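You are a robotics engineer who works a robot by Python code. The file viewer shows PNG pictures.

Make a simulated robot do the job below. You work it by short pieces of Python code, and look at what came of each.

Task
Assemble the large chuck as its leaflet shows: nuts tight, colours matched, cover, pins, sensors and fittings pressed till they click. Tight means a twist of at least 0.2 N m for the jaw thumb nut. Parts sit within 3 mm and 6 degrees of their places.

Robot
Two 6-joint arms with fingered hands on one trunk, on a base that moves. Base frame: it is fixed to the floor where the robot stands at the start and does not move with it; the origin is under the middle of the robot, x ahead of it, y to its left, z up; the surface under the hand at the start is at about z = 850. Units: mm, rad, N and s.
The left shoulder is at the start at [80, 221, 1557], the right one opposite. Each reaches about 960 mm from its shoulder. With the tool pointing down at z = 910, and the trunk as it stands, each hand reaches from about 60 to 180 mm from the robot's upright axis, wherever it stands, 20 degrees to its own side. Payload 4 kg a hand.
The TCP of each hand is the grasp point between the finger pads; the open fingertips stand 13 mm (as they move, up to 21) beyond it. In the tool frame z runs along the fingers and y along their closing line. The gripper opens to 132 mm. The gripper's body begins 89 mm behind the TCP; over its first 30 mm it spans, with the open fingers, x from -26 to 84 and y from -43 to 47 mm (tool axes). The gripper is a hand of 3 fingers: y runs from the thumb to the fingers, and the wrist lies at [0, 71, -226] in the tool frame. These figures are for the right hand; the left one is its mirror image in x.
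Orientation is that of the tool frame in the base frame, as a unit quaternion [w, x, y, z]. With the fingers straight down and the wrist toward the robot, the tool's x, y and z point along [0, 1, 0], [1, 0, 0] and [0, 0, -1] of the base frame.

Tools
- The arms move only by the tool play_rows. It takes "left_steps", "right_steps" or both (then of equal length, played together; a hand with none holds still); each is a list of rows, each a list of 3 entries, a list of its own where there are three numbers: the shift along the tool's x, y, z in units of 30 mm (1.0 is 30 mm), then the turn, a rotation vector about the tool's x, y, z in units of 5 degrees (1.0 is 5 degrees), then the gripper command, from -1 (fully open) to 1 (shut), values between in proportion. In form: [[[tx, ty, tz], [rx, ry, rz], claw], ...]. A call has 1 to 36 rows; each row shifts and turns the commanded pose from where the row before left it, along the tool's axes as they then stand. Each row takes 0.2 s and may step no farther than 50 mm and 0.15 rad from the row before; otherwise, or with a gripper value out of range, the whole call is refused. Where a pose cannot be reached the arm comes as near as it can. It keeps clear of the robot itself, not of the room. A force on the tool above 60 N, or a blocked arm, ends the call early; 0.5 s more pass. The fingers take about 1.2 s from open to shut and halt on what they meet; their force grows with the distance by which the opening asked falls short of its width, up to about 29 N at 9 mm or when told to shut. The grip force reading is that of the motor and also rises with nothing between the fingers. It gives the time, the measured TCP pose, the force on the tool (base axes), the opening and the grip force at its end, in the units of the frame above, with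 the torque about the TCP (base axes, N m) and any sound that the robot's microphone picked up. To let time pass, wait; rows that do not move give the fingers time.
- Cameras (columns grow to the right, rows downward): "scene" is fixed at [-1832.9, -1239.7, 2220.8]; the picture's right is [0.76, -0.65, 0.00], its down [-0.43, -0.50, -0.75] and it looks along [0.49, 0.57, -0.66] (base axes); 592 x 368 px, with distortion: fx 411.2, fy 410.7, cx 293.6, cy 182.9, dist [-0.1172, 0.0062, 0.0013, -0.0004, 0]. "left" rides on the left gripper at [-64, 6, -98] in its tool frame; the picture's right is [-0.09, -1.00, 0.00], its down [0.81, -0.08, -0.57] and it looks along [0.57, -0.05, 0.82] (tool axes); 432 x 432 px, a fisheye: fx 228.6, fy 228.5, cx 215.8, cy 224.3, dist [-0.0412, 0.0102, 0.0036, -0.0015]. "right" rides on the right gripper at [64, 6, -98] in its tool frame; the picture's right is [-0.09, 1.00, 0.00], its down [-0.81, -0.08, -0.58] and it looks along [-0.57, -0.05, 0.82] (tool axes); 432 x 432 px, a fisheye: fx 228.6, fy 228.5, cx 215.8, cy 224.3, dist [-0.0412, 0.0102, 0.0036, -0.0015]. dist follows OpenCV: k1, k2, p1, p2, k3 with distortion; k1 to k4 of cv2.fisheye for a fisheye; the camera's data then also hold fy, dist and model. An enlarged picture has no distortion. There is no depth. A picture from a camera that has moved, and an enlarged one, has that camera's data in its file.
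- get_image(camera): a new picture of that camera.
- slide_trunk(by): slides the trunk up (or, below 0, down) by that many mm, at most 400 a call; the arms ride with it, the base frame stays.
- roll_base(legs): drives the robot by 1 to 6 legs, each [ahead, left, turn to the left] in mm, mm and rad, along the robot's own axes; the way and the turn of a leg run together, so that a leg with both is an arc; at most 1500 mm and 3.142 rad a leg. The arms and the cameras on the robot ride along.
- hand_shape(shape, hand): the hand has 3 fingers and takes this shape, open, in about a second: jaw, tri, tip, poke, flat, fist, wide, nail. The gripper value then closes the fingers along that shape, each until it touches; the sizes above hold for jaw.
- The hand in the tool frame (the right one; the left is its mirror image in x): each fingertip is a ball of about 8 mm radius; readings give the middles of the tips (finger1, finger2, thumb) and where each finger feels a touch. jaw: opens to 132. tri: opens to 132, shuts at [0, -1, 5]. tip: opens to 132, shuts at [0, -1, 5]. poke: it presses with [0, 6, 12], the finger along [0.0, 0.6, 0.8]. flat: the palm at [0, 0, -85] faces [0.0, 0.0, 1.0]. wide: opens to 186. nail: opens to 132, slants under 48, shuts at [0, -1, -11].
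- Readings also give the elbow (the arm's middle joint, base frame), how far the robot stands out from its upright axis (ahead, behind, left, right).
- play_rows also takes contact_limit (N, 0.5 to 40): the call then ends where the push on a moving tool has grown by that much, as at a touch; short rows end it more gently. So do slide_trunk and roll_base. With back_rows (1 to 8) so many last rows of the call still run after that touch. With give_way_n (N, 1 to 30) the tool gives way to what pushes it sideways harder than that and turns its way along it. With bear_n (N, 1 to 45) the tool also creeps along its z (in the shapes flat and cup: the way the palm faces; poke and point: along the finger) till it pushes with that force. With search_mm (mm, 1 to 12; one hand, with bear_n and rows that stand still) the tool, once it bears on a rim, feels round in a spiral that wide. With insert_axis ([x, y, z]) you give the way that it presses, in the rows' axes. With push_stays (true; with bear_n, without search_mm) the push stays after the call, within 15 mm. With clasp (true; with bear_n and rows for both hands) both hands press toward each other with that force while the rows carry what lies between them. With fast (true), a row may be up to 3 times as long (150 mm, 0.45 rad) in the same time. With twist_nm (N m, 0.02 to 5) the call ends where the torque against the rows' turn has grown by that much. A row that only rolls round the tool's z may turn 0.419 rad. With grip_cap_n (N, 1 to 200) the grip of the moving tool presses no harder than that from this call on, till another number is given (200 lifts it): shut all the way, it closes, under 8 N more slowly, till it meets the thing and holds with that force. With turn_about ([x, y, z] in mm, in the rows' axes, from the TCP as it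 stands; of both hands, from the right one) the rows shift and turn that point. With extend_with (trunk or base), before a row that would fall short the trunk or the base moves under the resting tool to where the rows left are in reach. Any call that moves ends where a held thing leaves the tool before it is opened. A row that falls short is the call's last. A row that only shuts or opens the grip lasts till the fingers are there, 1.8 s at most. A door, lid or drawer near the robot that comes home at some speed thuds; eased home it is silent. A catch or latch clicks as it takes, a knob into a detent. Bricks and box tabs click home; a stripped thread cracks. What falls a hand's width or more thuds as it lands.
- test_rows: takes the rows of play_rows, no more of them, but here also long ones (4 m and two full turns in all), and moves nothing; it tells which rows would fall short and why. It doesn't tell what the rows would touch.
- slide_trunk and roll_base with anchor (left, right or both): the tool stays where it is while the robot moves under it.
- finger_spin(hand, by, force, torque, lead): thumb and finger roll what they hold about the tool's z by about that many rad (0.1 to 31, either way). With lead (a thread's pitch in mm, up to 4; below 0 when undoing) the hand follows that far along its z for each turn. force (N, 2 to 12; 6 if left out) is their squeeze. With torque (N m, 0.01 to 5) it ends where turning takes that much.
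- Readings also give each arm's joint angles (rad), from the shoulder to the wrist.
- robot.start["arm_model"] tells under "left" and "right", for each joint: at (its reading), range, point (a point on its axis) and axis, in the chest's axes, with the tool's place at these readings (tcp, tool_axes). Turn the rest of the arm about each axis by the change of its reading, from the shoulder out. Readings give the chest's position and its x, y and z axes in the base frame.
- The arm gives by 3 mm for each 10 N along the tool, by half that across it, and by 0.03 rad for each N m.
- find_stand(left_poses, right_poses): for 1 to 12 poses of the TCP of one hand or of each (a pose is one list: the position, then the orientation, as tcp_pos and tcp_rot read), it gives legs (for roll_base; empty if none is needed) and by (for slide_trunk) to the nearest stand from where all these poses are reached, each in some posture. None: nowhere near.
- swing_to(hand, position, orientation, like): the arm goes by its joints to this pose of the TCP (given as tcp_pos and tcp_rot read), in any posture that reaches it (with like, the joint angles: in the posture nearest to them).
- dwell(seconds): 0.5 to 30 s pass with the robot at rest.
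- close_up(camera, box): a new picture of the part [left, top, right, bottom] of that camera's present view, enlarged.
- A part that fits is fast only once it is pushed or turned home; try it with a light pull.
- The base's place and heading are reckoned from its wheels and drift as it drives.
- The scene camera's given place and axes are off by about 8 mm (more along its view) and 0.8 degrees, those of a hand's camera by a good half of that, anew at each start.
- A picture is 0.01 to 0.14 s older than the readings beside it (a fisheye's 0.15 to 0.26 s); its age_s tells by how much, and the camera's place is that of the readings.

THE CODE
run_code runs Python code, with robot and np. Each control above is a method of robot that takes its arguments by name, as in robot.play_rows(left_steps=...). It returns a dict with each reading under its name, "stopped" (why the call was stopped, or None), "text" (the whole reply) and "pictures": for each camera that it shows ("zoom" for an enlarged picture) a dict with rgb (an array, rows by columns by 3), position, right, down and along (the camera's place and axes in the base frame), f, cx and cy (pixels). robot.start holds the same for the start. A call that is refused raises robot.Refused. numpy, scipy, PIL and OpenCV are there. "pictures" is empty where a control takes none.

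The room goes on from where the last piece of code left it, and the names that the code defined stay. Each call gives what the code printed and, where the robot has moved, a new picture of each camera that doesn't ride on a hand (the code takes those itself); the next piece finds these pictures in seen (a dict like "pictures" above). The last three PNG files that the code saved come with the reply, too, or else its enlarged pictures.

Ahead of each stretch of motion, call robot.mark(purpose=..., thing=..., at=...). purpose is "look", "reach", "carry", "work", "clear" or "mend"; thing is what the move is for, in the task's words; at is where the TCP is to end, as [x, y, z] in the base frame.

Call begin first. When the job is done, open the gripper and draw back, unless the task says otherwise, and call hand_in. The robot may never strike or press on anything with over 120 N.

Request:
begin()

```text
The code runs in /workdir/runs/start0.
time_s: 0.0
left_tcp_pos: [599.9, 221.3, 941.1]
left_tcp_rot: [0.0, 0.707, 0.707, -0.001]
left_wrist_force: [0.0, -0.6, -0.1]
left_ft_torque: [-0.01, 0.01, 0.01]
left_finger_gap: 131.8
left_finger_force: 0.1
left_shape: jaw
left_fingertips: [[-11.7, 74.2, 4.3], [11.9, 74.0, 4.9], [0.4, -75.5, 4.4]]
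left_joint angles: [0.0, 0.679, 0.0, 0.649, 0.0, -2.023, 0.0]
left_elbow: [342.9, 219.6, 1288.9]
right_tcp_pos: [584.0, -92.3, 942.8]
right_tcp_rot: [-0.001, 0.707, 0.707, 0.0]
right_wrist_force: [-0.1, -0.4, -0.3]
right_ft_torque: [0.02, 0.02, 0.05]
right_finger_gap: 132.0
right_finger_force: 0.2
right_shape: jaw
right_fingertips: [[11.7, 74.0, 5.5], [-11.8, 73.8, 5.0], [-0.1, -74.4, 4.3]]
right_joint angles: [-0.222, 0.663, 0.0, 0.681, 0.157, -2.021, 0.239]
right_elbow: [334.1, -165.4, 1284.7]
trunk travel left (down, up): [-809.0, 31.0]
robot x, y, heading: [-0.4, -2.5, 0.003]
stands out: [727.0, 290.0, 293.0, 306.0]
chest position: [6.3, 1.0, 1556.8]
chest axes: [[1.0, 0.0, -0.0035], [0.0, 1.0, -0.0004], [0.0035, 0.0004, 1.0]]
at 0 s; pictures: scene
```

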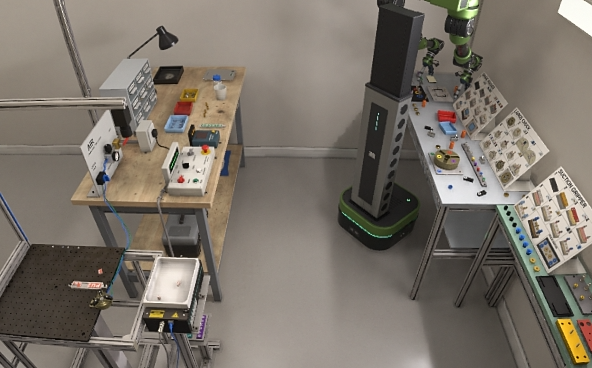

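```python
from PIL import Image
import cv2
print(robot.start.keys())
def save(p,name,scale=1):
    im=Image.fromarray(p['rgb'])
    if scale!=1: im=im.resize((int(im.width*scale),int(im.height*scale)),Image.LANCZOS)
    im.save(name)
r=robot.close_up(camera='scene',box=[400,50,560,210])
print(r['text']); z=r['pictures']['zoom']; print({k:(v if k!='rgb' else v.shape) for k,v in z.items()})
save(z,'a.png')
for c in ['left','right']:
    r=robot.get_image(camera=c); p=r['pictures'][c]; print({k:(v if k!='rgb' else v.shape) for k,v in p.items()}); save(p,c+'.png',2)
```

```text
dict_keys(['stopped', 'text', 'time_s', 'left_tcp_pos', 'left_tcp_rot', 'left_wrist_force', 'left_ft_torque', 'left_finger_gap', 'left_finger_force', 'left_shape', 'left_fingertips', 'left_joint angles', 'left_elbow', 'right_tcp_pos', 'right_tcp_rot', 'right_wrist_force', 'right_ft_torque', 'right_finger_gap', 'right_finger_force', 'right_shape', 'right_fingertips', 'right_joint angles', 'right_elbow', 'trunk travel left (down, up)', 'robot x, y, heading', 'stands out', 'chest position', 'chest axes', 'pictures', 'arm_model'])
2.17 times; it has an f, cx and cy of its own
{'position': array([-1832.9, -1239.7,  2220.8]), 'right': array([ 0.7578, -0.6524,  0.    ]), 'down': array([-0.4282, -0.4974, -0.7545]), 'along': array([ 0.4923,  0.5718, -0.6563]), 'f': 892.8, 'cx': -131.9, 'cy': 311.4, 'age_s': 0.058, 'rgb': (373, 592, 3)}
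{'position': array([ 604.9,  158.3, 1039.3]), 'right': array([-0.9956, -0.0941,  0.0013]), 'down': array([-0.0763,  0.815 ,  0.5744]), 'along': array([-0.0552,  0.5717, -0.8186]), 'f': 228.6, 'cx': 215.8, 'cy': 224.3, 'fy': 228.5, 'dist': array([-0.0412,  0.0102,  0.0036, -0.0015]), 'model': 'fisheye', 'age_s': 0.168, 'rgb': (432, 432, 3)}
{'position': array([ 589.4,  -28.8, 1040.4]), 'right': array([ 9.957e-01, -9.260e-02, -6.000e-04]), 'down': array([-0.0753, -0.8141,  0.5758]), 'along': array([-0.0538, -0.5733, -0.8176]), 'f': 228.6, 'cx': 215.8, 'cy': 224.3, 'fy': 228.5, 'dist': array([-0.0412,  0.0102,  0.0036, -0.0015]), 'model': 'fisheye', 'age_s': 0.193, 'rgb': (432, 432, 3)}
at 0 s; pictures: a.png, left.png, right.png
```

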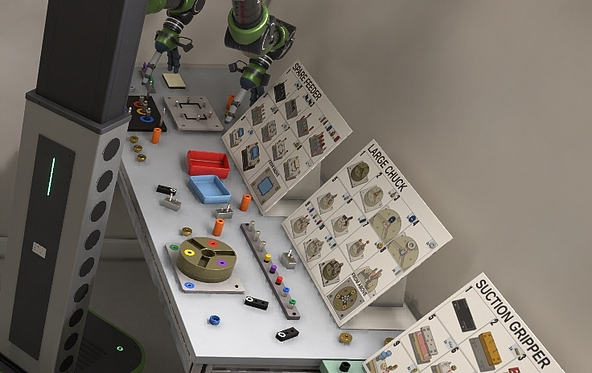

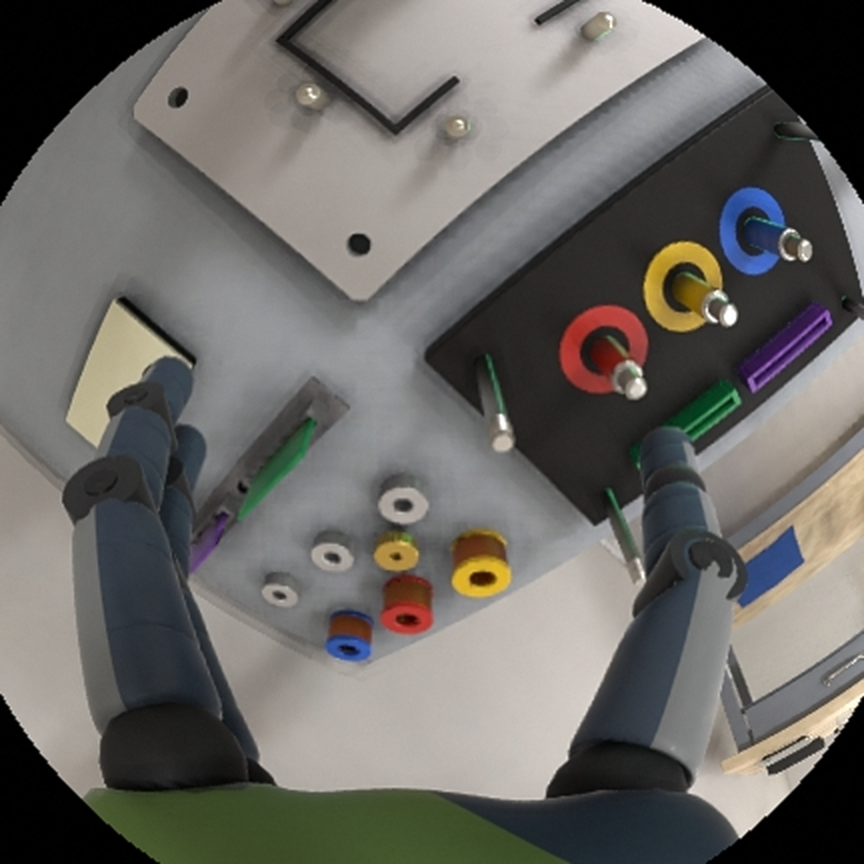

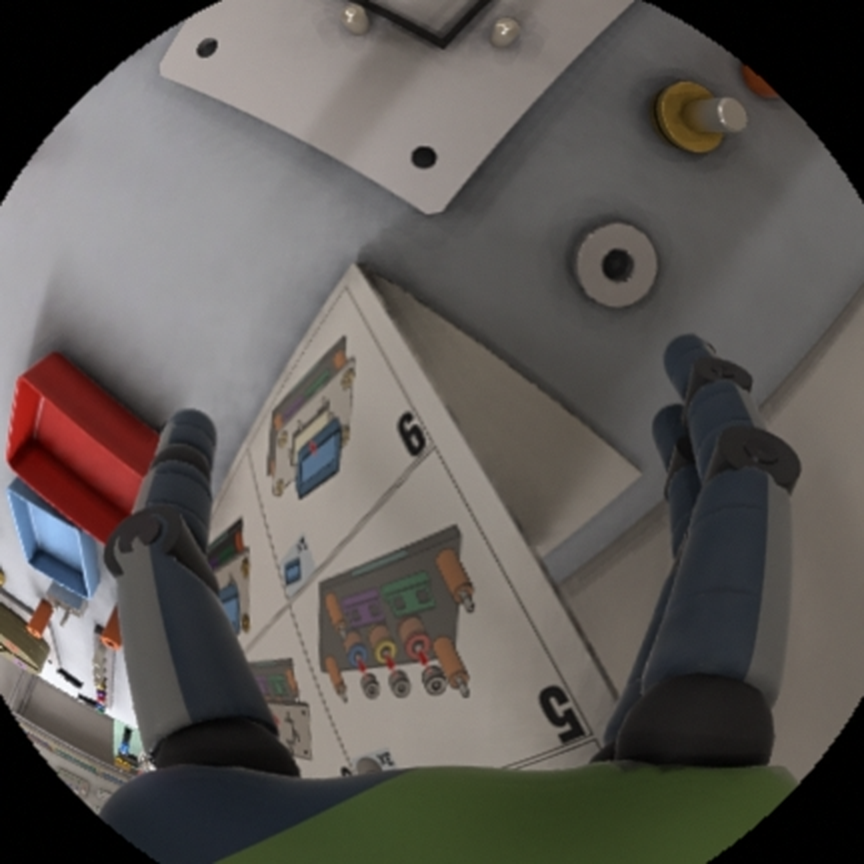

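```python
r=robot.close_up(camera='scene',box=[470,100,560,200]); z1=r['pictures']['zoom']; print(r['text'],z1['rgb'].shape); save(z1,'a.png',2)
r=robot.close_up(camera='scene',box=[415,130,505,205]); z2=r['pictures']['zoom']; print(r['text'],z2['rgb'].shape); save(z2,'b.png',2)
r=robot.close_up(camera='scene',box=[405,70,495,145]); z3=r['pictures']['zoom']; print(r['text'],z3['rgb'].shape); save(z3,'c.png',2)
print(robot.start['arm_model'])
```

```text
3.50 times; it has an f, cx and cy of its own (373, 592, 3)
4.79 times; it has an f, cx and cy of its own (373, 592, 3)
4.69 times; it has an f, cx and cy of its own (373, 592, 3)
{'left': {'at': [0.0, 0.67858, 0.0, 0.64839, 0.00017, -2.02319, 0.00017], 'range': [[-1.8675, 1.8675], [-1.15192, 2.16421], [0.0, 0.0], [0.03491, 2.56563], [-2.86234, 2.86234], [-2.00713, 2.00713], [-3.00197, 3.00197]], 'point': [[74.1, 220.2, 104.1], [74.5, 220.3, 0.5], [145.4, 220.3, -86.8], [340.4, 220.4, -266.7], [437.6, 220.4, -329.6], [663.5, 220.5, -384.9], [618.8, 220.5, -438.8]], 'axis': [[-0.0035, -0.0004, 1.0], [0.0001, -1.0, -0.0004], [0.0, 0.0, 0.0], [0.0001, -1.0, -0.0004], [-0.9713, -0.0002, 0.2379], [0.0001, -1.0, -0.0002], [0.6385, -0.0001, 0.7696]], 'slides': [False, False, False, False, False, False, False], 'tcp': [594.1, 220.5, -610.9], 'tool_axes': [[-0.0002, 1.0, 0.0003], [1.0, 0.0002, 0.0056], [0.0056, 0.0003, -1.0]]}, 'right': {'at': [-0.22131, 0.6627, 0.0, 0.6805, 0.15691, -2.02196, 0.23981], 'range': [[-1.8675, 1.8675], [-1.15192, 2.16421], [0.0, 0.0], [0.03491, 2.56563], [-2.86234, 2.86234], [-2.00713, 2.00713], [-3.00197, 3.00197]], 'point': [[74.1, -221.4, 103.9], [74.5, -221.4, 0.3], [142.3, -206.1, -88.1], [329.7, -164.1, -271.0], [425.6, -142.5, -332.3], [646.9, -92.7, -384.0], [602.2, -92.7, -437.9]], 'axis': [[0.0035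, 0.0004, -1.0], [0.2195, -0.9756, 0.0004], [0.0, 0.0, 0.0], [0.2195, -0.9756, 0.0004], [0.9512, 0.214, -0.2222], [0.183, -0.9713, -0.1519], [-0.6382, 0.0001, -0.7699]], 'slides': [False, False, False, False, False, False, False], 'tcp': [577.5, -92.7, -610.0], 'tool_axes': [[-0.0001, 1.0, 0.0003], [1.0, 0.0001, 0.006], [0.006, 0.0003, -1.0]]}}
at 0 s; pictures: a.png, b.png, c.png
```

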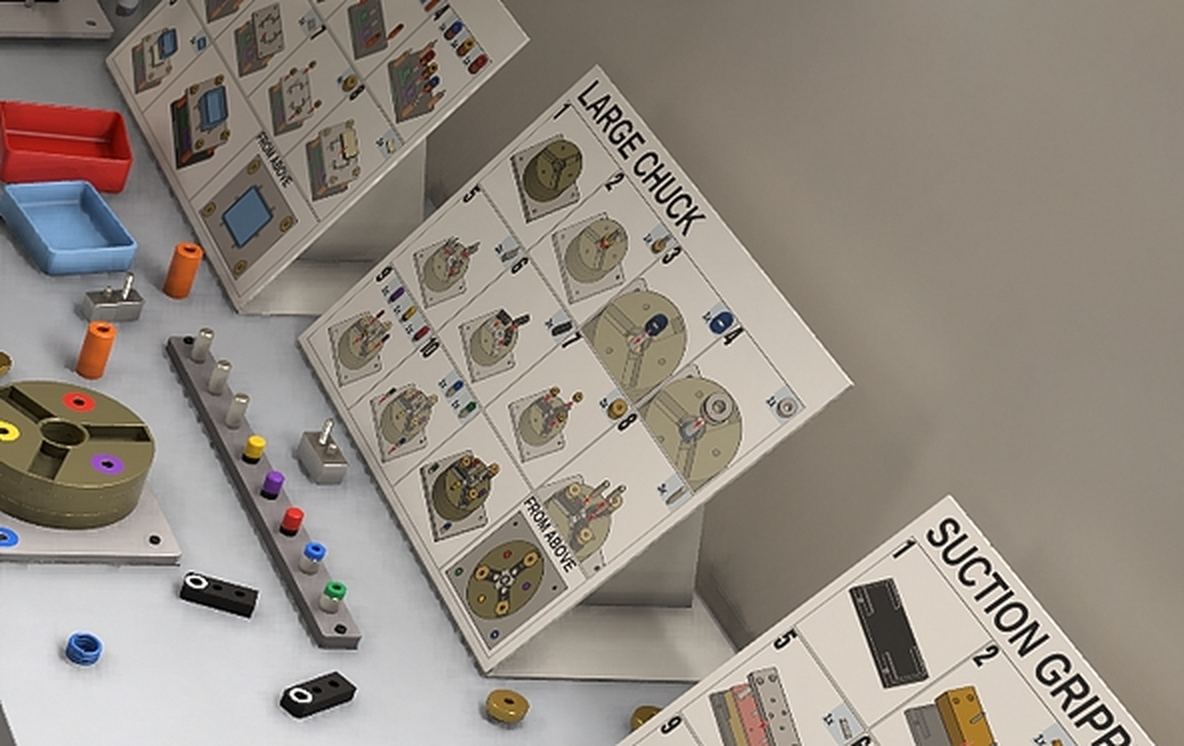

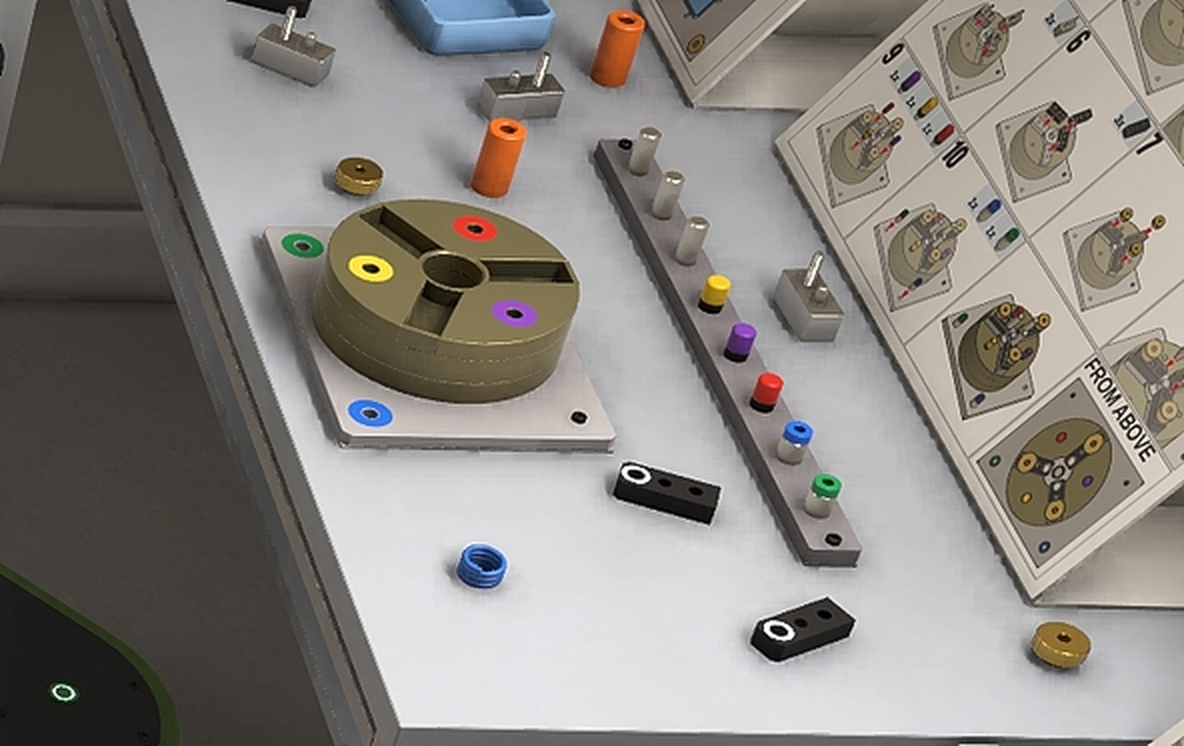

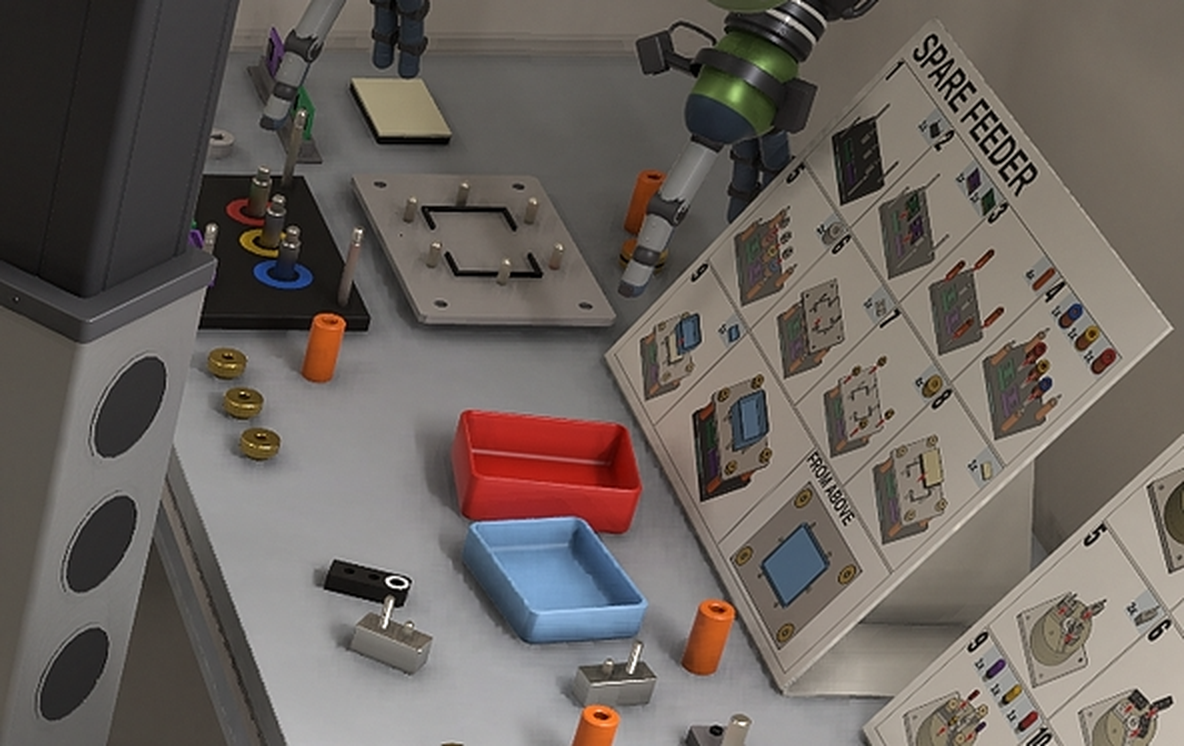

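```python
def ray(p,u,v):
    u=np.asarray(u,float); v=np.asarray(v,float)
    if 'dist' in p and p.get('dist') is not None:
        K=np.array([[p['f'],0,p['cx']],[0,p.get('fy',p['f']),p['cy']],[0,0,1]])
        pts=np.array([[[float(u),float(v)]]])
        if p.get('model')=='fisheye':
            x,y=cv2.fisheye.undistortPoints(pts,K,np.array(p['dist']))[0,0]
        else:
            x,y=cv2.undistortPoints(pts,K,np.array(p['dist']))[0,0]
    else:
        x=(u-p['cx'])/p['f']; y=(v-p['cy'])/p['f']
    d=x*np.array(p['right'])+y*np.array(p['down'])+np.array(p['along'])
    return np.array(p['position'],float), d/np.linalg.norm(d)
def onz(p,u,v,z):
    o,d=ray(p,u,v); return o+d*(z-o[2])/d[2]
def proj(p,X):
    X=np.atleast_2d(np.asarray(X,float))-np.array(p['position'])
    c=np.stack([X@np.array(p['right']),X@np.array(p['down']),X@np.array(p['along'])],1)
    if 'dist' in p and p.get('dist') is not None:
        K=np.array([[p['f'],0,p['cx']],[0,p.get('fy',p['f']),p['cy']],[0,0,1]])
        if p.get('model')=='fisheye':
            r=np.hypot(c[:,0],c[:,1]); th=np.arctan2(r,c[:,2]); k=p['dist']
            thd=th*(1+k[0]*th**2+k[1]*th**4+k[2]*th**6+k[3]*th**8)
            s=thd/np.maximum(r,1e-9)
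            return np.stack([K[0,0]*c[:,0]*s+K[0,2],K[1,1]*c[:,1]*s+K[1,2]],1)
        else:
            return cv2.projectPoints(c.reshape(-1,1,3),np.zeros(3),np.zeros(3),K,np.array(p['dist']))[0].reshape(-1,2)
    return np.stack([p['f']*c[:,0]/c[:,2]+p['cx'],p['f']*c[:,1]/c[:,2]+p['cy']],1)
# leaflet corners in z1 (2x)
cor=np.array([[597,66],[853,384],[485,672],[298,343]])/2
zs=[]
for box in ([478,104,548,142],[478,125,548,163],[478,146,548,184],[478,165,548,200]):
    r=robot.close_up(camera='scene',box=box); zs.append(r['pictures']['zoom']); print(r['text'])
W,H=1300,1150
Hm=cv2.getPerspectiveTransform(np.float32([[0,0],[W,0],[W,H],[0,H]]),np.float32(cor))
uu,vv=np.meshgrid(np.arange(W),np.arange(H))
q=cv2.perspectiveTransform(np.stack([uu,vv],-1).astype(np.float32).reshape(-1,1,2),Hm).reshape(H,W,2)
x=(q[...,0]-z1['cx'])/z1['f']; y=(q[...,1]-z1['cy'])/z1['f']
acc=np.zeros((H,W,3)); wt=np.zeros((H,W,1))
for zz in zs+[z1]:
    mu=(x*zz['f']+zz['cx']).astype(np.float32); mv=(y*zz['f']+zz['cy']).astype(np.float32)
    im=cv2.remap(zz['rgb'],mu,mv,cv2.INTER_CUBIC)
    m=((mu>2)&(mu<589)&(mv>2)&(mv<370))[...,None]*(1 if zz is not z1 else 0.01)
    acc+=im*m; wt+=m
Image.fromarray((acc/np.maximum(wt,1e-6)).astype(np.uint8)).save('a.png')
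```

```text
7.41 times; it has an f, cx and cy of its own
7.47 times; it has an f, cx and cy of its own
7.51 times; it has an f, cx and cy of its own
7.53 times; it has an f, cx and cy of its own
at 0 s; pictures: a.png
```

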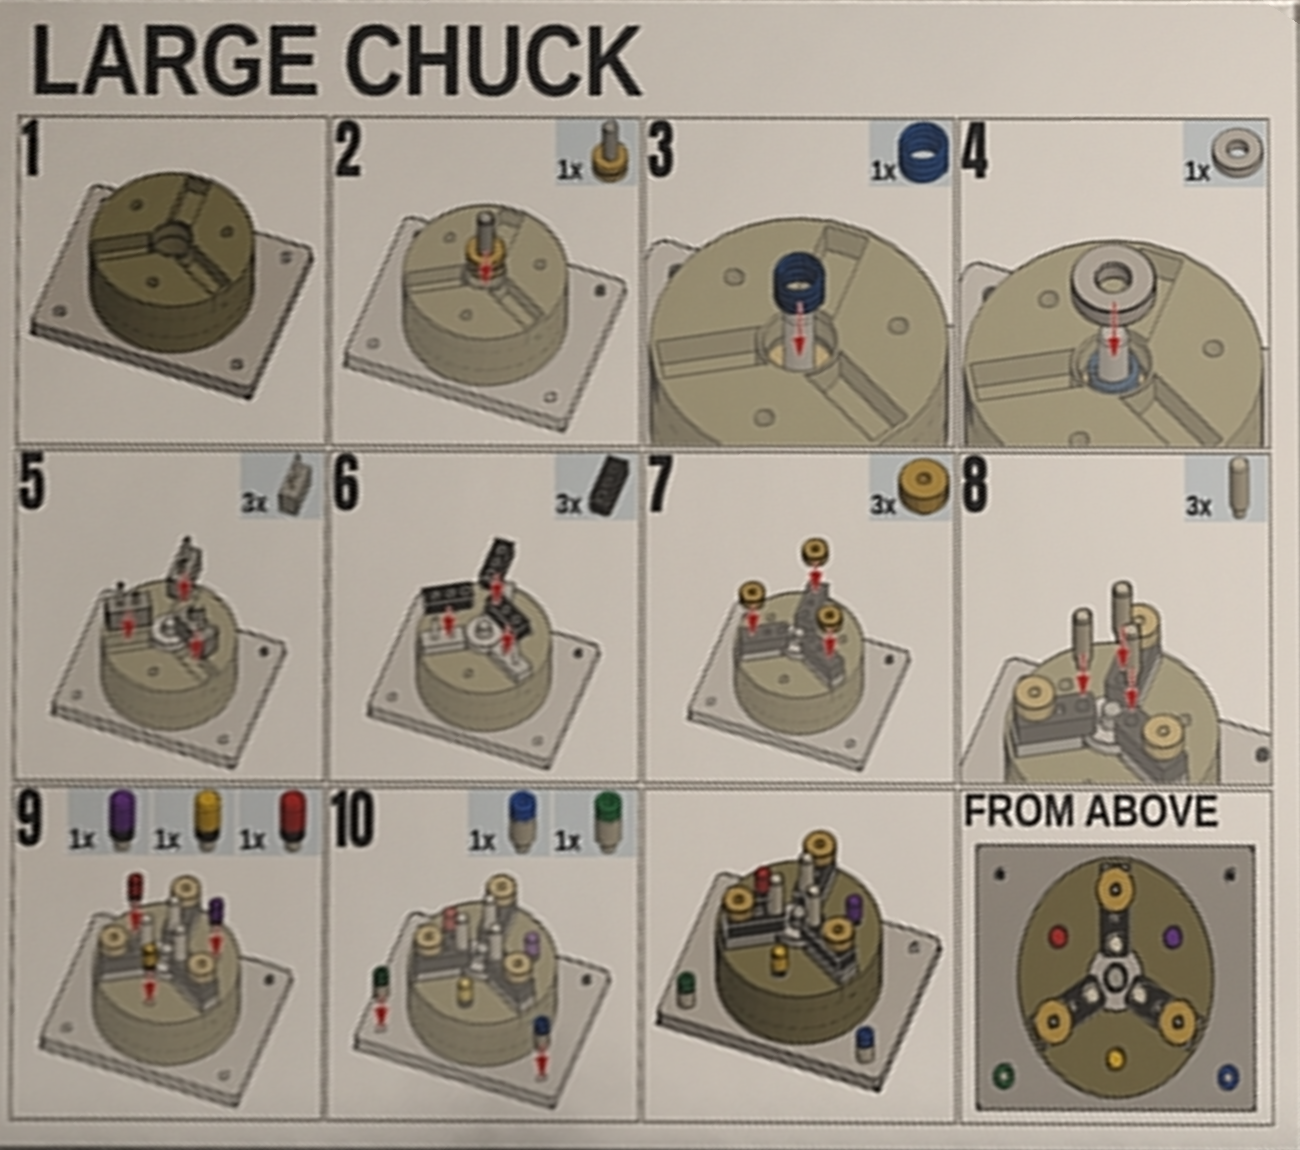

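```python
np.set_printoptions(precision=1,suppress=True,linewidth=150)
def P(z,u,v,h=0): return onz(z,u/2,v/2,850+h)
items={'chuck_top':P(z2,455,270,50),'plateFL':P(z2,266,229,8),'plateFR':P(z2,340,436,8),'plateBR':P(z2,614,438,8),
'spring':P(z2,482,568,7),'tj1':P(z2,667,490,8),'tj2':P(z2,803,628,8),'nutA':P(z2,358,175,6),'nutB':P(z2,1061,644,6),'nutC':P(z1,648,718,6),
'mj1':P(z2,293,55,10),'mj2':P(z2,522,100,10),'mj3':P(z2,808,305,10),'or1':P(z2,490,186,0),'or2':P(z2,610,78,0),
'rackL':P(z2,626,144,10),'rackR':P(z2,834,540,10),'tj3':P(z3,368,582,8),'n1':P(z3,227,362,6),'n2':P(z3,243,402,6),'n3':P(z3,259,443,6),
'piston':P(z3,642,256,5),'edge1':P(z2,400,727),'edge2':P(z2,135,80),'leafL':P(z2,778,148),'leafR':P(z2,1030,600),'fleafL':P(z3,606,357),'fleafR':P(z3,783,695)}
for k,v in items.items(): print(k,v)
pr=robot.get_image(camera='right')['pictures']['right']; pl=robot.get_image(camera='left')['pictures']['left']
print('piston',onz(pr,688/2,118/2,860),'cover',onz(pr,617/2,265/2,857),'leaf',onz(pr,357/2,265/2,850))
# top-down ortho from the scene
def ortho(p,x0,x1,y0,y1,z,s=1.0):
    # picture: up = +x, left = +y
    xs=np.arange(x1,x0,-1/s); ys=np.arange(y1,y0,-1/s)
    X,Y=np.meshgrid(xs,ys,indexing='ij')
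    uv=proj(p,np.stack([X.ravel(),Y.ravel(),np.full(X.size,z)],1)).reshape(X.shape+(2,)).astype(np.float32)
    return cv2.remap(p['rgb'],uv[...,0],uv[...,1],cv2.INTER_CUBIC)
r=robot.close_up(camera='scene',box=[400,60,560,215]); z0=r['pictures']['zoom']
Image.fromarray(ortho(z0,-400,900,-1000,500,850,0.8)).save('a.png')
r=robot.close_up(camera='scene',box=[480,170,560,230]); z4=r['pictures']['zoom'];save(z4,'b.png',2)
r=robot.close_up(camera='scene',box=[320,140,480,280]); z5=r['pictures']['zoom'];save(z5,'c.png',2)
```

```text
chuck_top [ -71.8 -465.6  900. ]
plateFL [ -64.5 -347.7  858. ]
plateFR [-191.8 -484.8  858. ]
plateBR [ -81.  -582.5  858. ]
spring [-226.5 -595.5  857. ]
tj1 [ -98.3 -624.7  858. ]
tj2 [-143.6 -729.3  858. ]
nutA [  23.7 -350.2  856. ]
nutB [ -52.5 -820.8  856. ]
nutC [   9.7 -891.1  856. ]
mj1 [  94.7 -254.5  860. ]
mj2 [ 158.5 -372.5  860. ]
mj3 [ 103.7 -590.2  860. ]
or1 [  81.3 -403.3  850. ]
or2 [ 234.4 -388.   850. ]
rackL [ 165.3 -438.2  860. ]
rackR [ -70.9 -704.7  860. ]
tj3 [ 145.4 -202.3  858. ]
n1 [306.5  26.3 856. ]
n2 [270.8 -13.5 856. ]
n3 [235.1 -52.9 856. ]
piston [658.8 -76.7 855. ]
edge1 [-354.2 -633.3  850. ]
edge2 [  13.1 -200.4  850. ]
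leafL [ 244.9 -493.6  850. ]
leafR [ -24.6 -791.8  850. ]
fleafL [ 521.8 -136.4  850. ]
fleafR [ 244.8 -438.1  850. ]
piston [697.5   0.1 860. ] cover [664.3 -69.9 857. ] leaf [554.4 -65.4 850. ]
at 0 s; pictures: a.png, b.png, c.png
```

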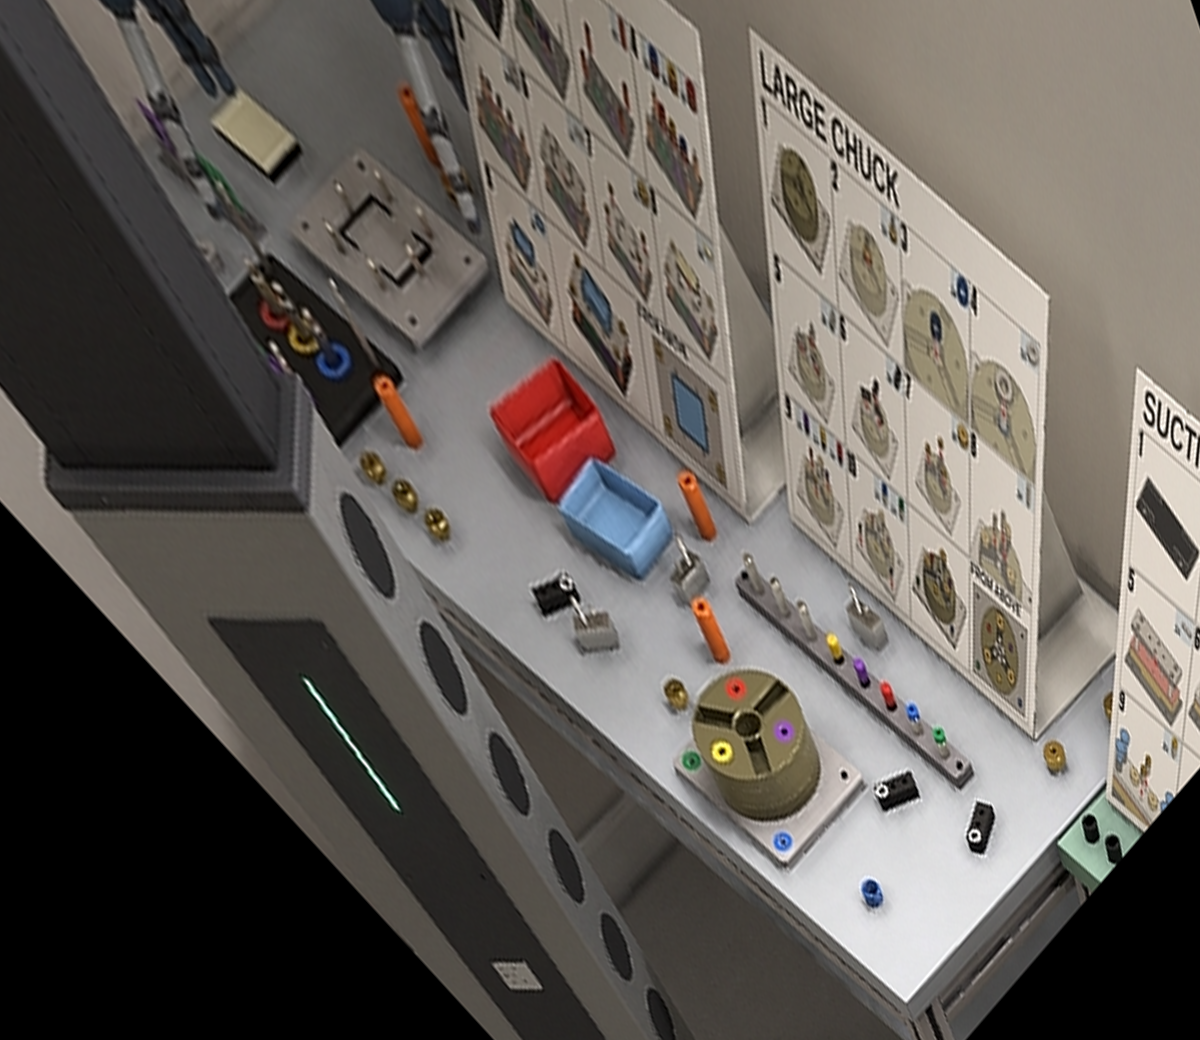

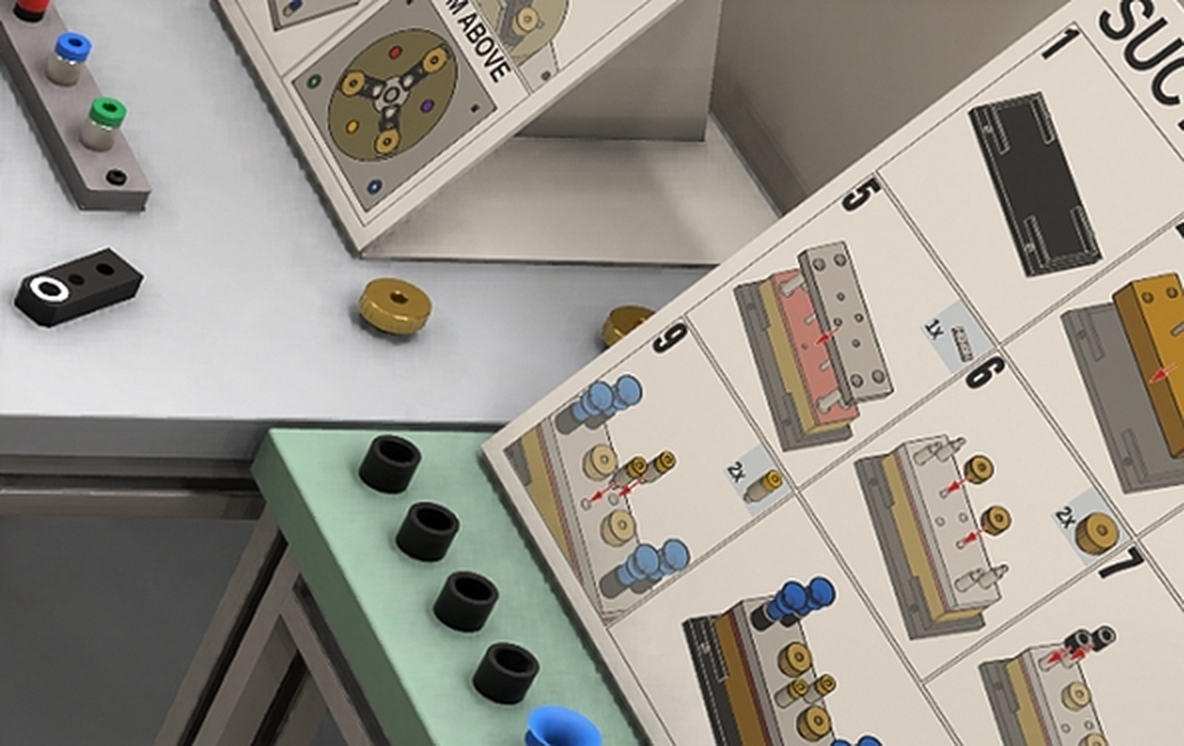

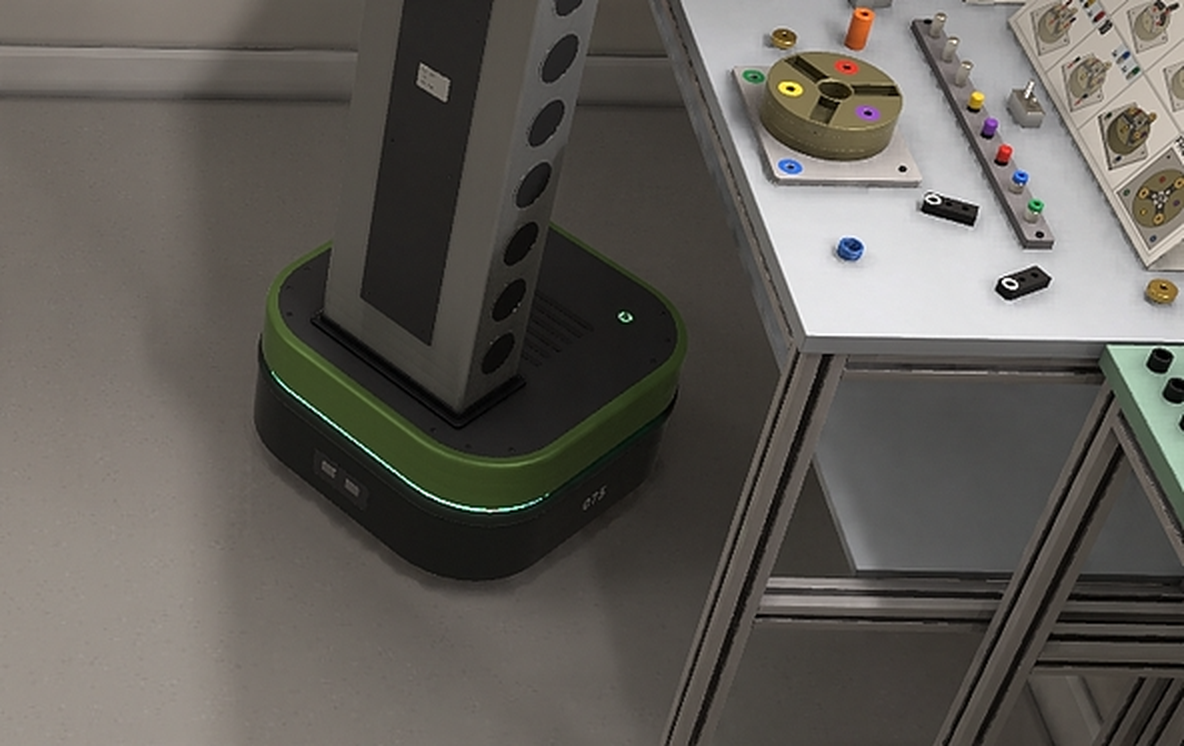

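```python
from scipy.spatial.transform import Rotation as Rot
from scipy.optimize import least_squares
AM=robot.start['arm_model']
def q2R(q): return Rot.from_quat([q[1],q[2],q[3],q[0]]).as_matrix()
def R2q(R):
    x,y,z,w=Rot.from_matrix(R).as_quat(); return [w,x,y,z]
def rotm(ax,a):
    ax=np.asarray(ax,float); ax=ax/np.linalg.norm(ax); K=np.array([[0,-ax[2],ax[1]],[ax[2],0,-ax[0]],[-ax[1],ax[0],0]])
    return np.eye(3)+np.sin(a)*K+(1-np.cos(a))*K@K
JI=[0,1,3,4,5,6]
def fk(h,q,full=False):
    m=AM[h]; R=np.eye(3); t=np.zeros(3); pts=[]; axs=[]
    for j in JI:
        p=np.array(m['point'][j]); Rj=rotm(m['axis'][j],q[j]-m['at'][j])
        pts.append(R@p+t); axs.append(R@np.array(m['axis'][j]))
        t=R@(p-Rj@p)+t; R=R@Rj
    T=R@np.array(m['tcp'])+t; Rt=R@np.array(m['tool_axes']).T
    return (T,Rt,np.array(pts),np.array(axs)) if full else (T,Rt)
def ik(h,T,R,q0,it=40):
    q=np.array(q0,float)
    for i in range(it):
        t,Rt,pts,axs=fk(h,q,True)
        e=np.r_[(T-t)/300,Rot.from_matrix(R@Rt.T).as_rotvec()]
        if np.linalg.norm(e)<1e-4: break
        J=np.vstack([np.cross(axs,t-pts).T/300,axs.T])
        dq=np.linalg.solve(J.T@J+1e-4*np.eye(6),J.T@e); n=np.abs(dq).max()
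        q[JI]+=dq*min(1,0.4/n)
    return q,np.linalg.norm(e)
def margin(h,q):
    rg=np.array(AM[h]['range']); return min(min(q[j]-rg[j,0],rg[j,1]-q[j]) for j in JI)
def Rdown(yaw):
    # tool y (thumb -> fingers) heading yaw (deg)
    a=np.radians(yaw); y=np.array([np.cos(a),np.sin(a),0]); z=np.array([0,0,-1.]); return np.stack([np.cross(y,z),y,z],1)
for h,sg in (('right',-1),):
  for cz in (1557,1450,1350,1250):
    print('chest',cz)
    for (x,y) in ((300,0),(400,0),(500,0),(600,0),(400,-220),(550,-220),(400,200),(400,-450)):
        s=''
        for dirn in (1,-1):
            q=np.array(AM[h]['at']); row=[]
            for yaw in range(0,dirn*200,dirn*15):
                q,e=ik(h,np.array([x,y,920-cz]),Rdown(yaw),q)
                row.append('#' if e<1e-3 and margin(h,q)>0.08 else ('.' if e<1e-3 else 'x'))
            s=(''.join(row[::-1])[:-1]+'|'+s) if dirn<0 else ''.join(row)
        print((x,y),s)
ps=robot.start['pictures']['scene']
for n,(u,v) in {'leg':(413,298),'leg2':(458,305)}.items(): print(n,onz(ps,u,v,0))
```

```text
chest 1557
(300, 0) .....#######.|........######
(400, 0) ....########.|.......#######
(500, 0) ....########.|......########
(600, 0) ..........xxx|xxxxxxx.......
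(400, -220) ..#######....|.....#######..
(550, -220) ..########...|....########..
(400, 200) ......#######|##xxxx........
(400, -450) #######......|..########....
chest 1450
(300, 0) .....#####...|..........####
(400, 0) ....######...|.........#####
(500, 0) ....######...|........######
(600, 0) ....#######..|......#######.
(400, -220) ..#####......|.......#####..
(550, -220) ..######.....|......######..
(400, 200) ......######.|.........#####
(400, -450) #####........|....#####.....
chest 1350
(300, 0) .....####....|...........###
(400, 0) .....###.....|..........####
(500, 0) ....#####....|.........####.
(600, 0) ....#####....|........#####.
(400, -220) ..####.......|........####..
(550, -220) ..#####......|.......#####..
(400, 200) ......#####..|..........####
(400, -450) ####.........|.....####.....
chest 1250
(300, 0) .............|..............
(400, 0) .....#.......|............##
(500, 0) ....###......|...........##.
(600, 0) ....####.....|.........####.
(400, -220) .............|..............
(550, -220) ...##........|.........##...
(400, 200) ......###....|............##
(400, -450) ##...........|........#.....
leg [-318.5 -636.9    0. ]
leg2 [-146.8 -862.9    0. ]
at 0 s; pictures: none, as the robot has not moved
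```

```python
st=robot.start
def tips(r,h):
    R=q2R(r[h+'_tcp_rot']); return np.array(r[h+'_tcp_pos'])+np.array(r[h+'_fingertips'])@R.T
tl,tr=tips(st,'left'),tips(st,'right'); print(tl,tr)
obs=[(tr[2],(633,283)),(tl[2],(273,118)),(tl[0],(408,68)),(tl[1],(383,62))]
def corr(p,w,dp=(0,0,0)):
    R=Rot.from_rotvec(w).as_matrix(); q=dict(p)
    for k in('right','down','along'): q[k]=R@np.array(p[k])
    q['position']=np.array(p['position'])+dp; return q
def res(w): return np.r_[np.concatenate([proj(corr(z3,w),X)[0]-np.array(uv)/2 for X,uv in obs]),w*60]
s=least_squares(res,np.zeros(3)); WS=s.x; print(np.degrees(WS),res(WS))
def P(z,u,v,h=0): return onz(corr(z,WS),u/2,v/2,850+h)
items={'chuck_top':P(z2,455,270,50),'plateFL':P(z2,266,229,8),'plateFR':P(z2,340,436,8),'plateBR':P(z2,614,438,8),
'spring':P(z2,482,568,7),'tj1':P(z2,667,490,8),'tj2':P(z2,803,628,8),'nutA':P(z2,358,175,6),'nutB':P(z2,1061,644,6),'nutC':P(z1,648,718,6),
'mj1':P(z2,293,55,10),'mj2':P(z2,522,100,10),'mj3':P(z2,808,305,10),'or1':P(z2,490,186,0),'or2':P(z2,610,78,0),
'rackL':P(z2,626,144,10),'rackR':P(z2,834,540,10),'tj3':P(z3,368,582,8),'n1':P(z3,227,362,6),'n2':P(z3,243,402,6),'n3':P(z3,259,443,6),
'piston':P(z3,642,256,5),'edge1':P(z2,400,727),'edge2':P(z2,135,80),'leafL':P(z2,778,148),'leafR':P(z2,1030,600),'fleafL':P(z3,606,357),'fleafR':P(z3,783,695),
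'fh1':P(z3,586,305,5),'fh2':P(z3,441,304,5),'fh3':P(z3,379,184,5),'fh4':P(z3,518,186,5)}
U=items['edge2']-items['edge1']; U/=np.linalg.norm(U); N=np.array([U[1],-U[0],0]); print(U,N,np.degrees(np.arctan2(N[1],N[0])))
for k,v in items.items(): print(k,v,'u,n',round(v@U),round(v@N))
print('hand: fh1',onz(pr,424/2,157/2,855),'fh2',onz(pr,207/2,47/2,855),'fh3',onz(pl,359/2,244/2,855),'fh4',onz(pl,178/2,97/2,855))
# leaflet top corners: plane containing u through foot
for nm,zz,uv,foot in (('featTL',z3,(935,20),'fleafL'),('fTR',z3,(1172,328),'fleafR'),('cTL',z1,(597,66),'leafL'),('cTR',z1,(853,384),'leafR')):
    o,d=ray(corr(zz,WS),uv[0]/2,uv[1]/2); t=((items[foot]-o)@U)/(d@U); X=o+t*d; print(nm,X,round(X@U),round(X@N))
r=robot.close_up(camera='right',box=[270,10,410,170]); zr=r['pictures']['zoom']; save(zr,'a.png',2); print(zr['rgb'].shape,{k:v for k,v in zr.items() if k!='rgb'})
```

```text
[[674.1 209.6 936.7]
 [673.9 233.2 936.1]
 [524.4 221.7 936.8]] [[ 658.   -80.6  937.2]
 [ 657.8 -104.1  937.7]
 [ 509.6  -92.4  938.6]]
[ 0.3 -0.5  1.1] [ 0.7  0.8 -0.4  0.8  0.2  0.2 -0.6 -1.8  0.3 -0.6  1.1]
[0.6 0.8 0. ] [ 0.8 -0.6  0. ] -39.554560458211625
chuck_top [ -46.1 -412.8  900. ] u,n -348 227
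plateFL [ -40.5 -292.5  858. ] u,n -251 155
plateFR [-169.6 -435.4  858. ] u,n -444 147
plateBR [ -54.6 -532.1  858. ] u,n -445 297
spring [-203.8 -548.8  857. ] u,n -553 192
tj1 [ -71.9 -575.5  858. ] u,n -490 311
tj2 [-117.1 -682.9  858. ] u,n -601 345
nutA [  50.3 -292.9  856. ] u,n -194 225
nutB [ -22.6 -773.8  856. ] u,n -611 475
nutC [  42.2 -843.9  856. ] u,n -624 570
mj1 [ 122.5 -193.3  860. ] u,n -71 218
mj2 [ 189.6 -312.2  860. ] u,n -120 345
mj3 [ 135.5 -535.6  860. ] u,n -327 446
or1 [ 110.2 -345.7  850. ] u,n -196 305
or2 [ 267.8 -326.1  850. ] u,n -81 414
rackL [ 197.2 -379.   860. ] u,n -167 393
rackR [ -42.8 -656.2  860. ] u,n -533 385
tj3 [ 174.1 -138.7  858. ] u,n 4 223
n1 [338.1  99.8 856. ] u,n 292 197
n2 [301.6  58.  856. ] u,n 237 196
n3 [265.1  16.6 856. ] u,n 182 194
piston [704.7   4.  855. ] u,n 452 541
edge1 [-334.1 -590.3  850. ] u,n -668 118
edge2 [  37.6 -140.3  850. ] u,n -84 118
leafL [ 279.8 -433.7  850. ] u,n -156 492
leafR [   5.7 -743.7  850. ] u,n -570 478
fleafL [562.7 -61.1 850. ] u,n 311 473
fleafR [ 279.2 -377.   850. ] u,n -113 455
fh1 [608.4 -12.7 855. ] u,n 378 477
fh2 [528.1  54.9 855. ] u,n 379 372
fh3 [649.2 196.5 855. ] u,n 565 375
fh4 [728.6 127.4 855. ] u,n 562 481
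hand: fh1 [587.  -22.2 855. ] fh2 [504.3  49.9 855. ] fh3 [630.9 189.9 855. ] fh4 [714.5 118.7 855. ]
featTL [ 681.5 -159.2 1104.6] 311 627
fTR [ 396.9 -474.2 1108.9] -113 608
cTL [ 395.8 -529.4 1110. ] -156 642
cTR [ 126.2 -843.2 1106.4] -570 634
(432, 432, 3) {'position': array([ 589.4,  -28.8, 1040.4]), 'right': array([ 1. , -0.1, -0. ]), 'down': array([-0.1, -0.8,  0.6]), 'along': array([-0.1, -0.6, -0.8]), 'f': 227.7, 'cx': -56.6, 'cy': 488.2, 'age_s': 0.193}
at 0 s; pictures: a.png
```

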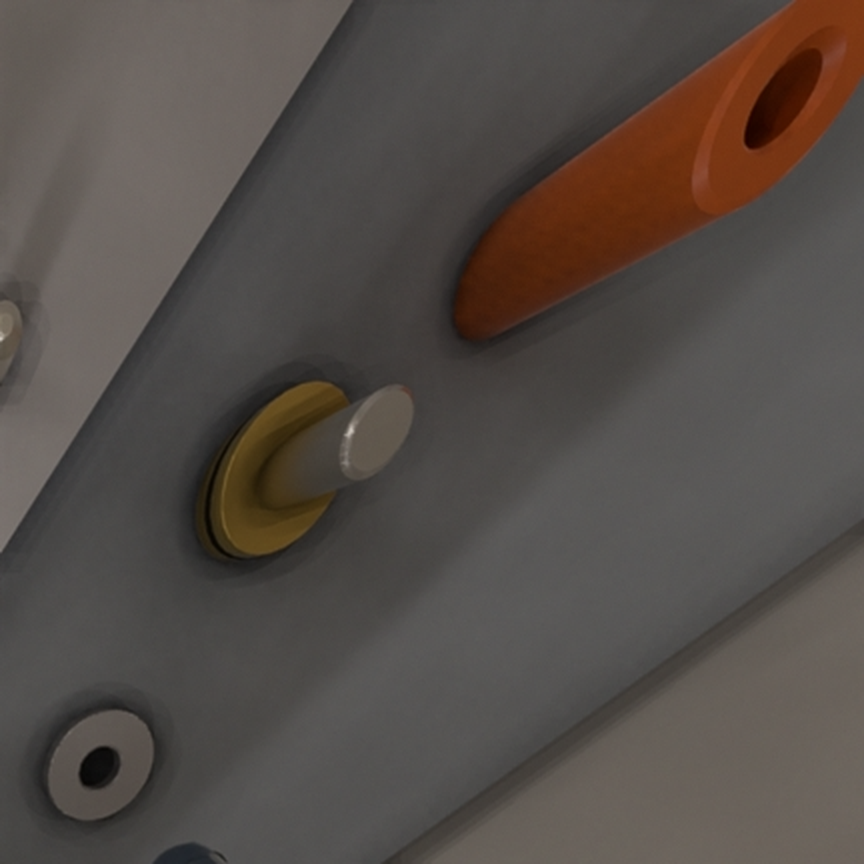

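```python
def zoom(cam,X,half_px):
    p=robot.get_image(camera=cam)['pictures'][cam]
    if cam=='scene': p=corr(p,WS)
    u,v=proj(p,X)[0]
    H,W=p['rgb'].shape[:2]
    hx=half_px*(W/H)
    box=[max(0,u-hx),max(0,v-half_px),min(W,u+hx),min(H,v+half_px)]
    z=robot.close_up(camera=cam,box=[float(round(b)) for b in box])['pictures']['zoom']
    return corr(z,WS) if cam=='scene' else z
def virt(p,X,size,n=300,up=(0,0,1)):
    # view looking straight at X, size mm wide
    o=np.array(p['position']); d=np.array(X)-o; d/=np.linalg.norm(d); r=np.cross(d,up); r/=np.linalg.norm(r); dn=np.cross(d,r)
    a=(np.arange(n)+0.5)/n-0.5; A,B=np.meshgrid(a,a)
    pts=np.array(X)+size*(A.reshape(-1,1)*r+B.reshape(-1,1)*dn)
    uv=proj(p,pts).reshape(n,n,2).astype(np.float32)
    return cv2.remap(p['rgb'],uv[...,0],uv[...,1],cv2.INTER_CUBIC)
ims=[]
for k in ['nutA','nutB','nutC','n1','n2','n3']:
    z=zoom('scene',items[k],20); ims.append(virt(z,items[k],50))
Xn=onz(pl,397/2,548/2,856); print(Xn)
z=zoom('left',Xn,30); ims.append(virt(z,Xn,50))
Xc=onz(pr,617/2,265/2,857); z=zoom('right',Xc,35); ims.append(virt(z,Xc,50))
Image.fromarray(np.vstack([np.hstack(ims[:4]),np.hstack(ims[4:])])).save('a.png')
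z=robot.close_up(camera='left',box=[120,220,270,350])['pictures']['zoom']; save(z,'b.png',2)
# feeder leaflet
zs=[]
for box in ([455,70,525,110],[455,90,525,130],[450,105,520,145]):
    zs.append(robot.close_up(camera='scene',box=box)['pictures']['zoom'])
cor=np.array([[935,20],[1172,328],[783,695],[606,357]])/2
W,H=1300,1000
Hm=cv2.getPerspectiveTransform(np.float32([[0,0],[W,0],[W,H],[0,H]]),np.float32(cor))
uu,vv=np.meshgrid(np.arange(W),np.arange(H))
q=cv2.perspectiveTransform(np.stack([uu,vv],-1).astype(np.float32).reshape(-1,1,2),Hm).reshape(H,W,2)
x=(q[...,0]-z3['cx'])/z3['f']; y=(q[...,1]-z3['cy'])/z3['f']
acc=np.zeros((H,W,3)); wt=np.zeros((H,W,1))
for zz in zs+[z3]:
    mu=(x*zz['f']+zz['cx']).astype(np.float32); mv=(y*zz['f']+zz['cy']).astype(np.float32)
    im=cv2.remap(zz['rgb'],mu,mv,cv2.INTER_CUBIC)
    m=((mu>2)&(mu<589)&(mv>2)&(mv<370))[...,None]*(1 if zz is not z3 else 0.01)
    acc+=im*m; wt+=m
Image.fromarray((acc/np.maximum(wt,1e-6)).astype(np.uint8)).save('c.png')
```

```text
[606.2 359.8 856. ]
at 0 s; pictures: a.png, b.png, c.png
```

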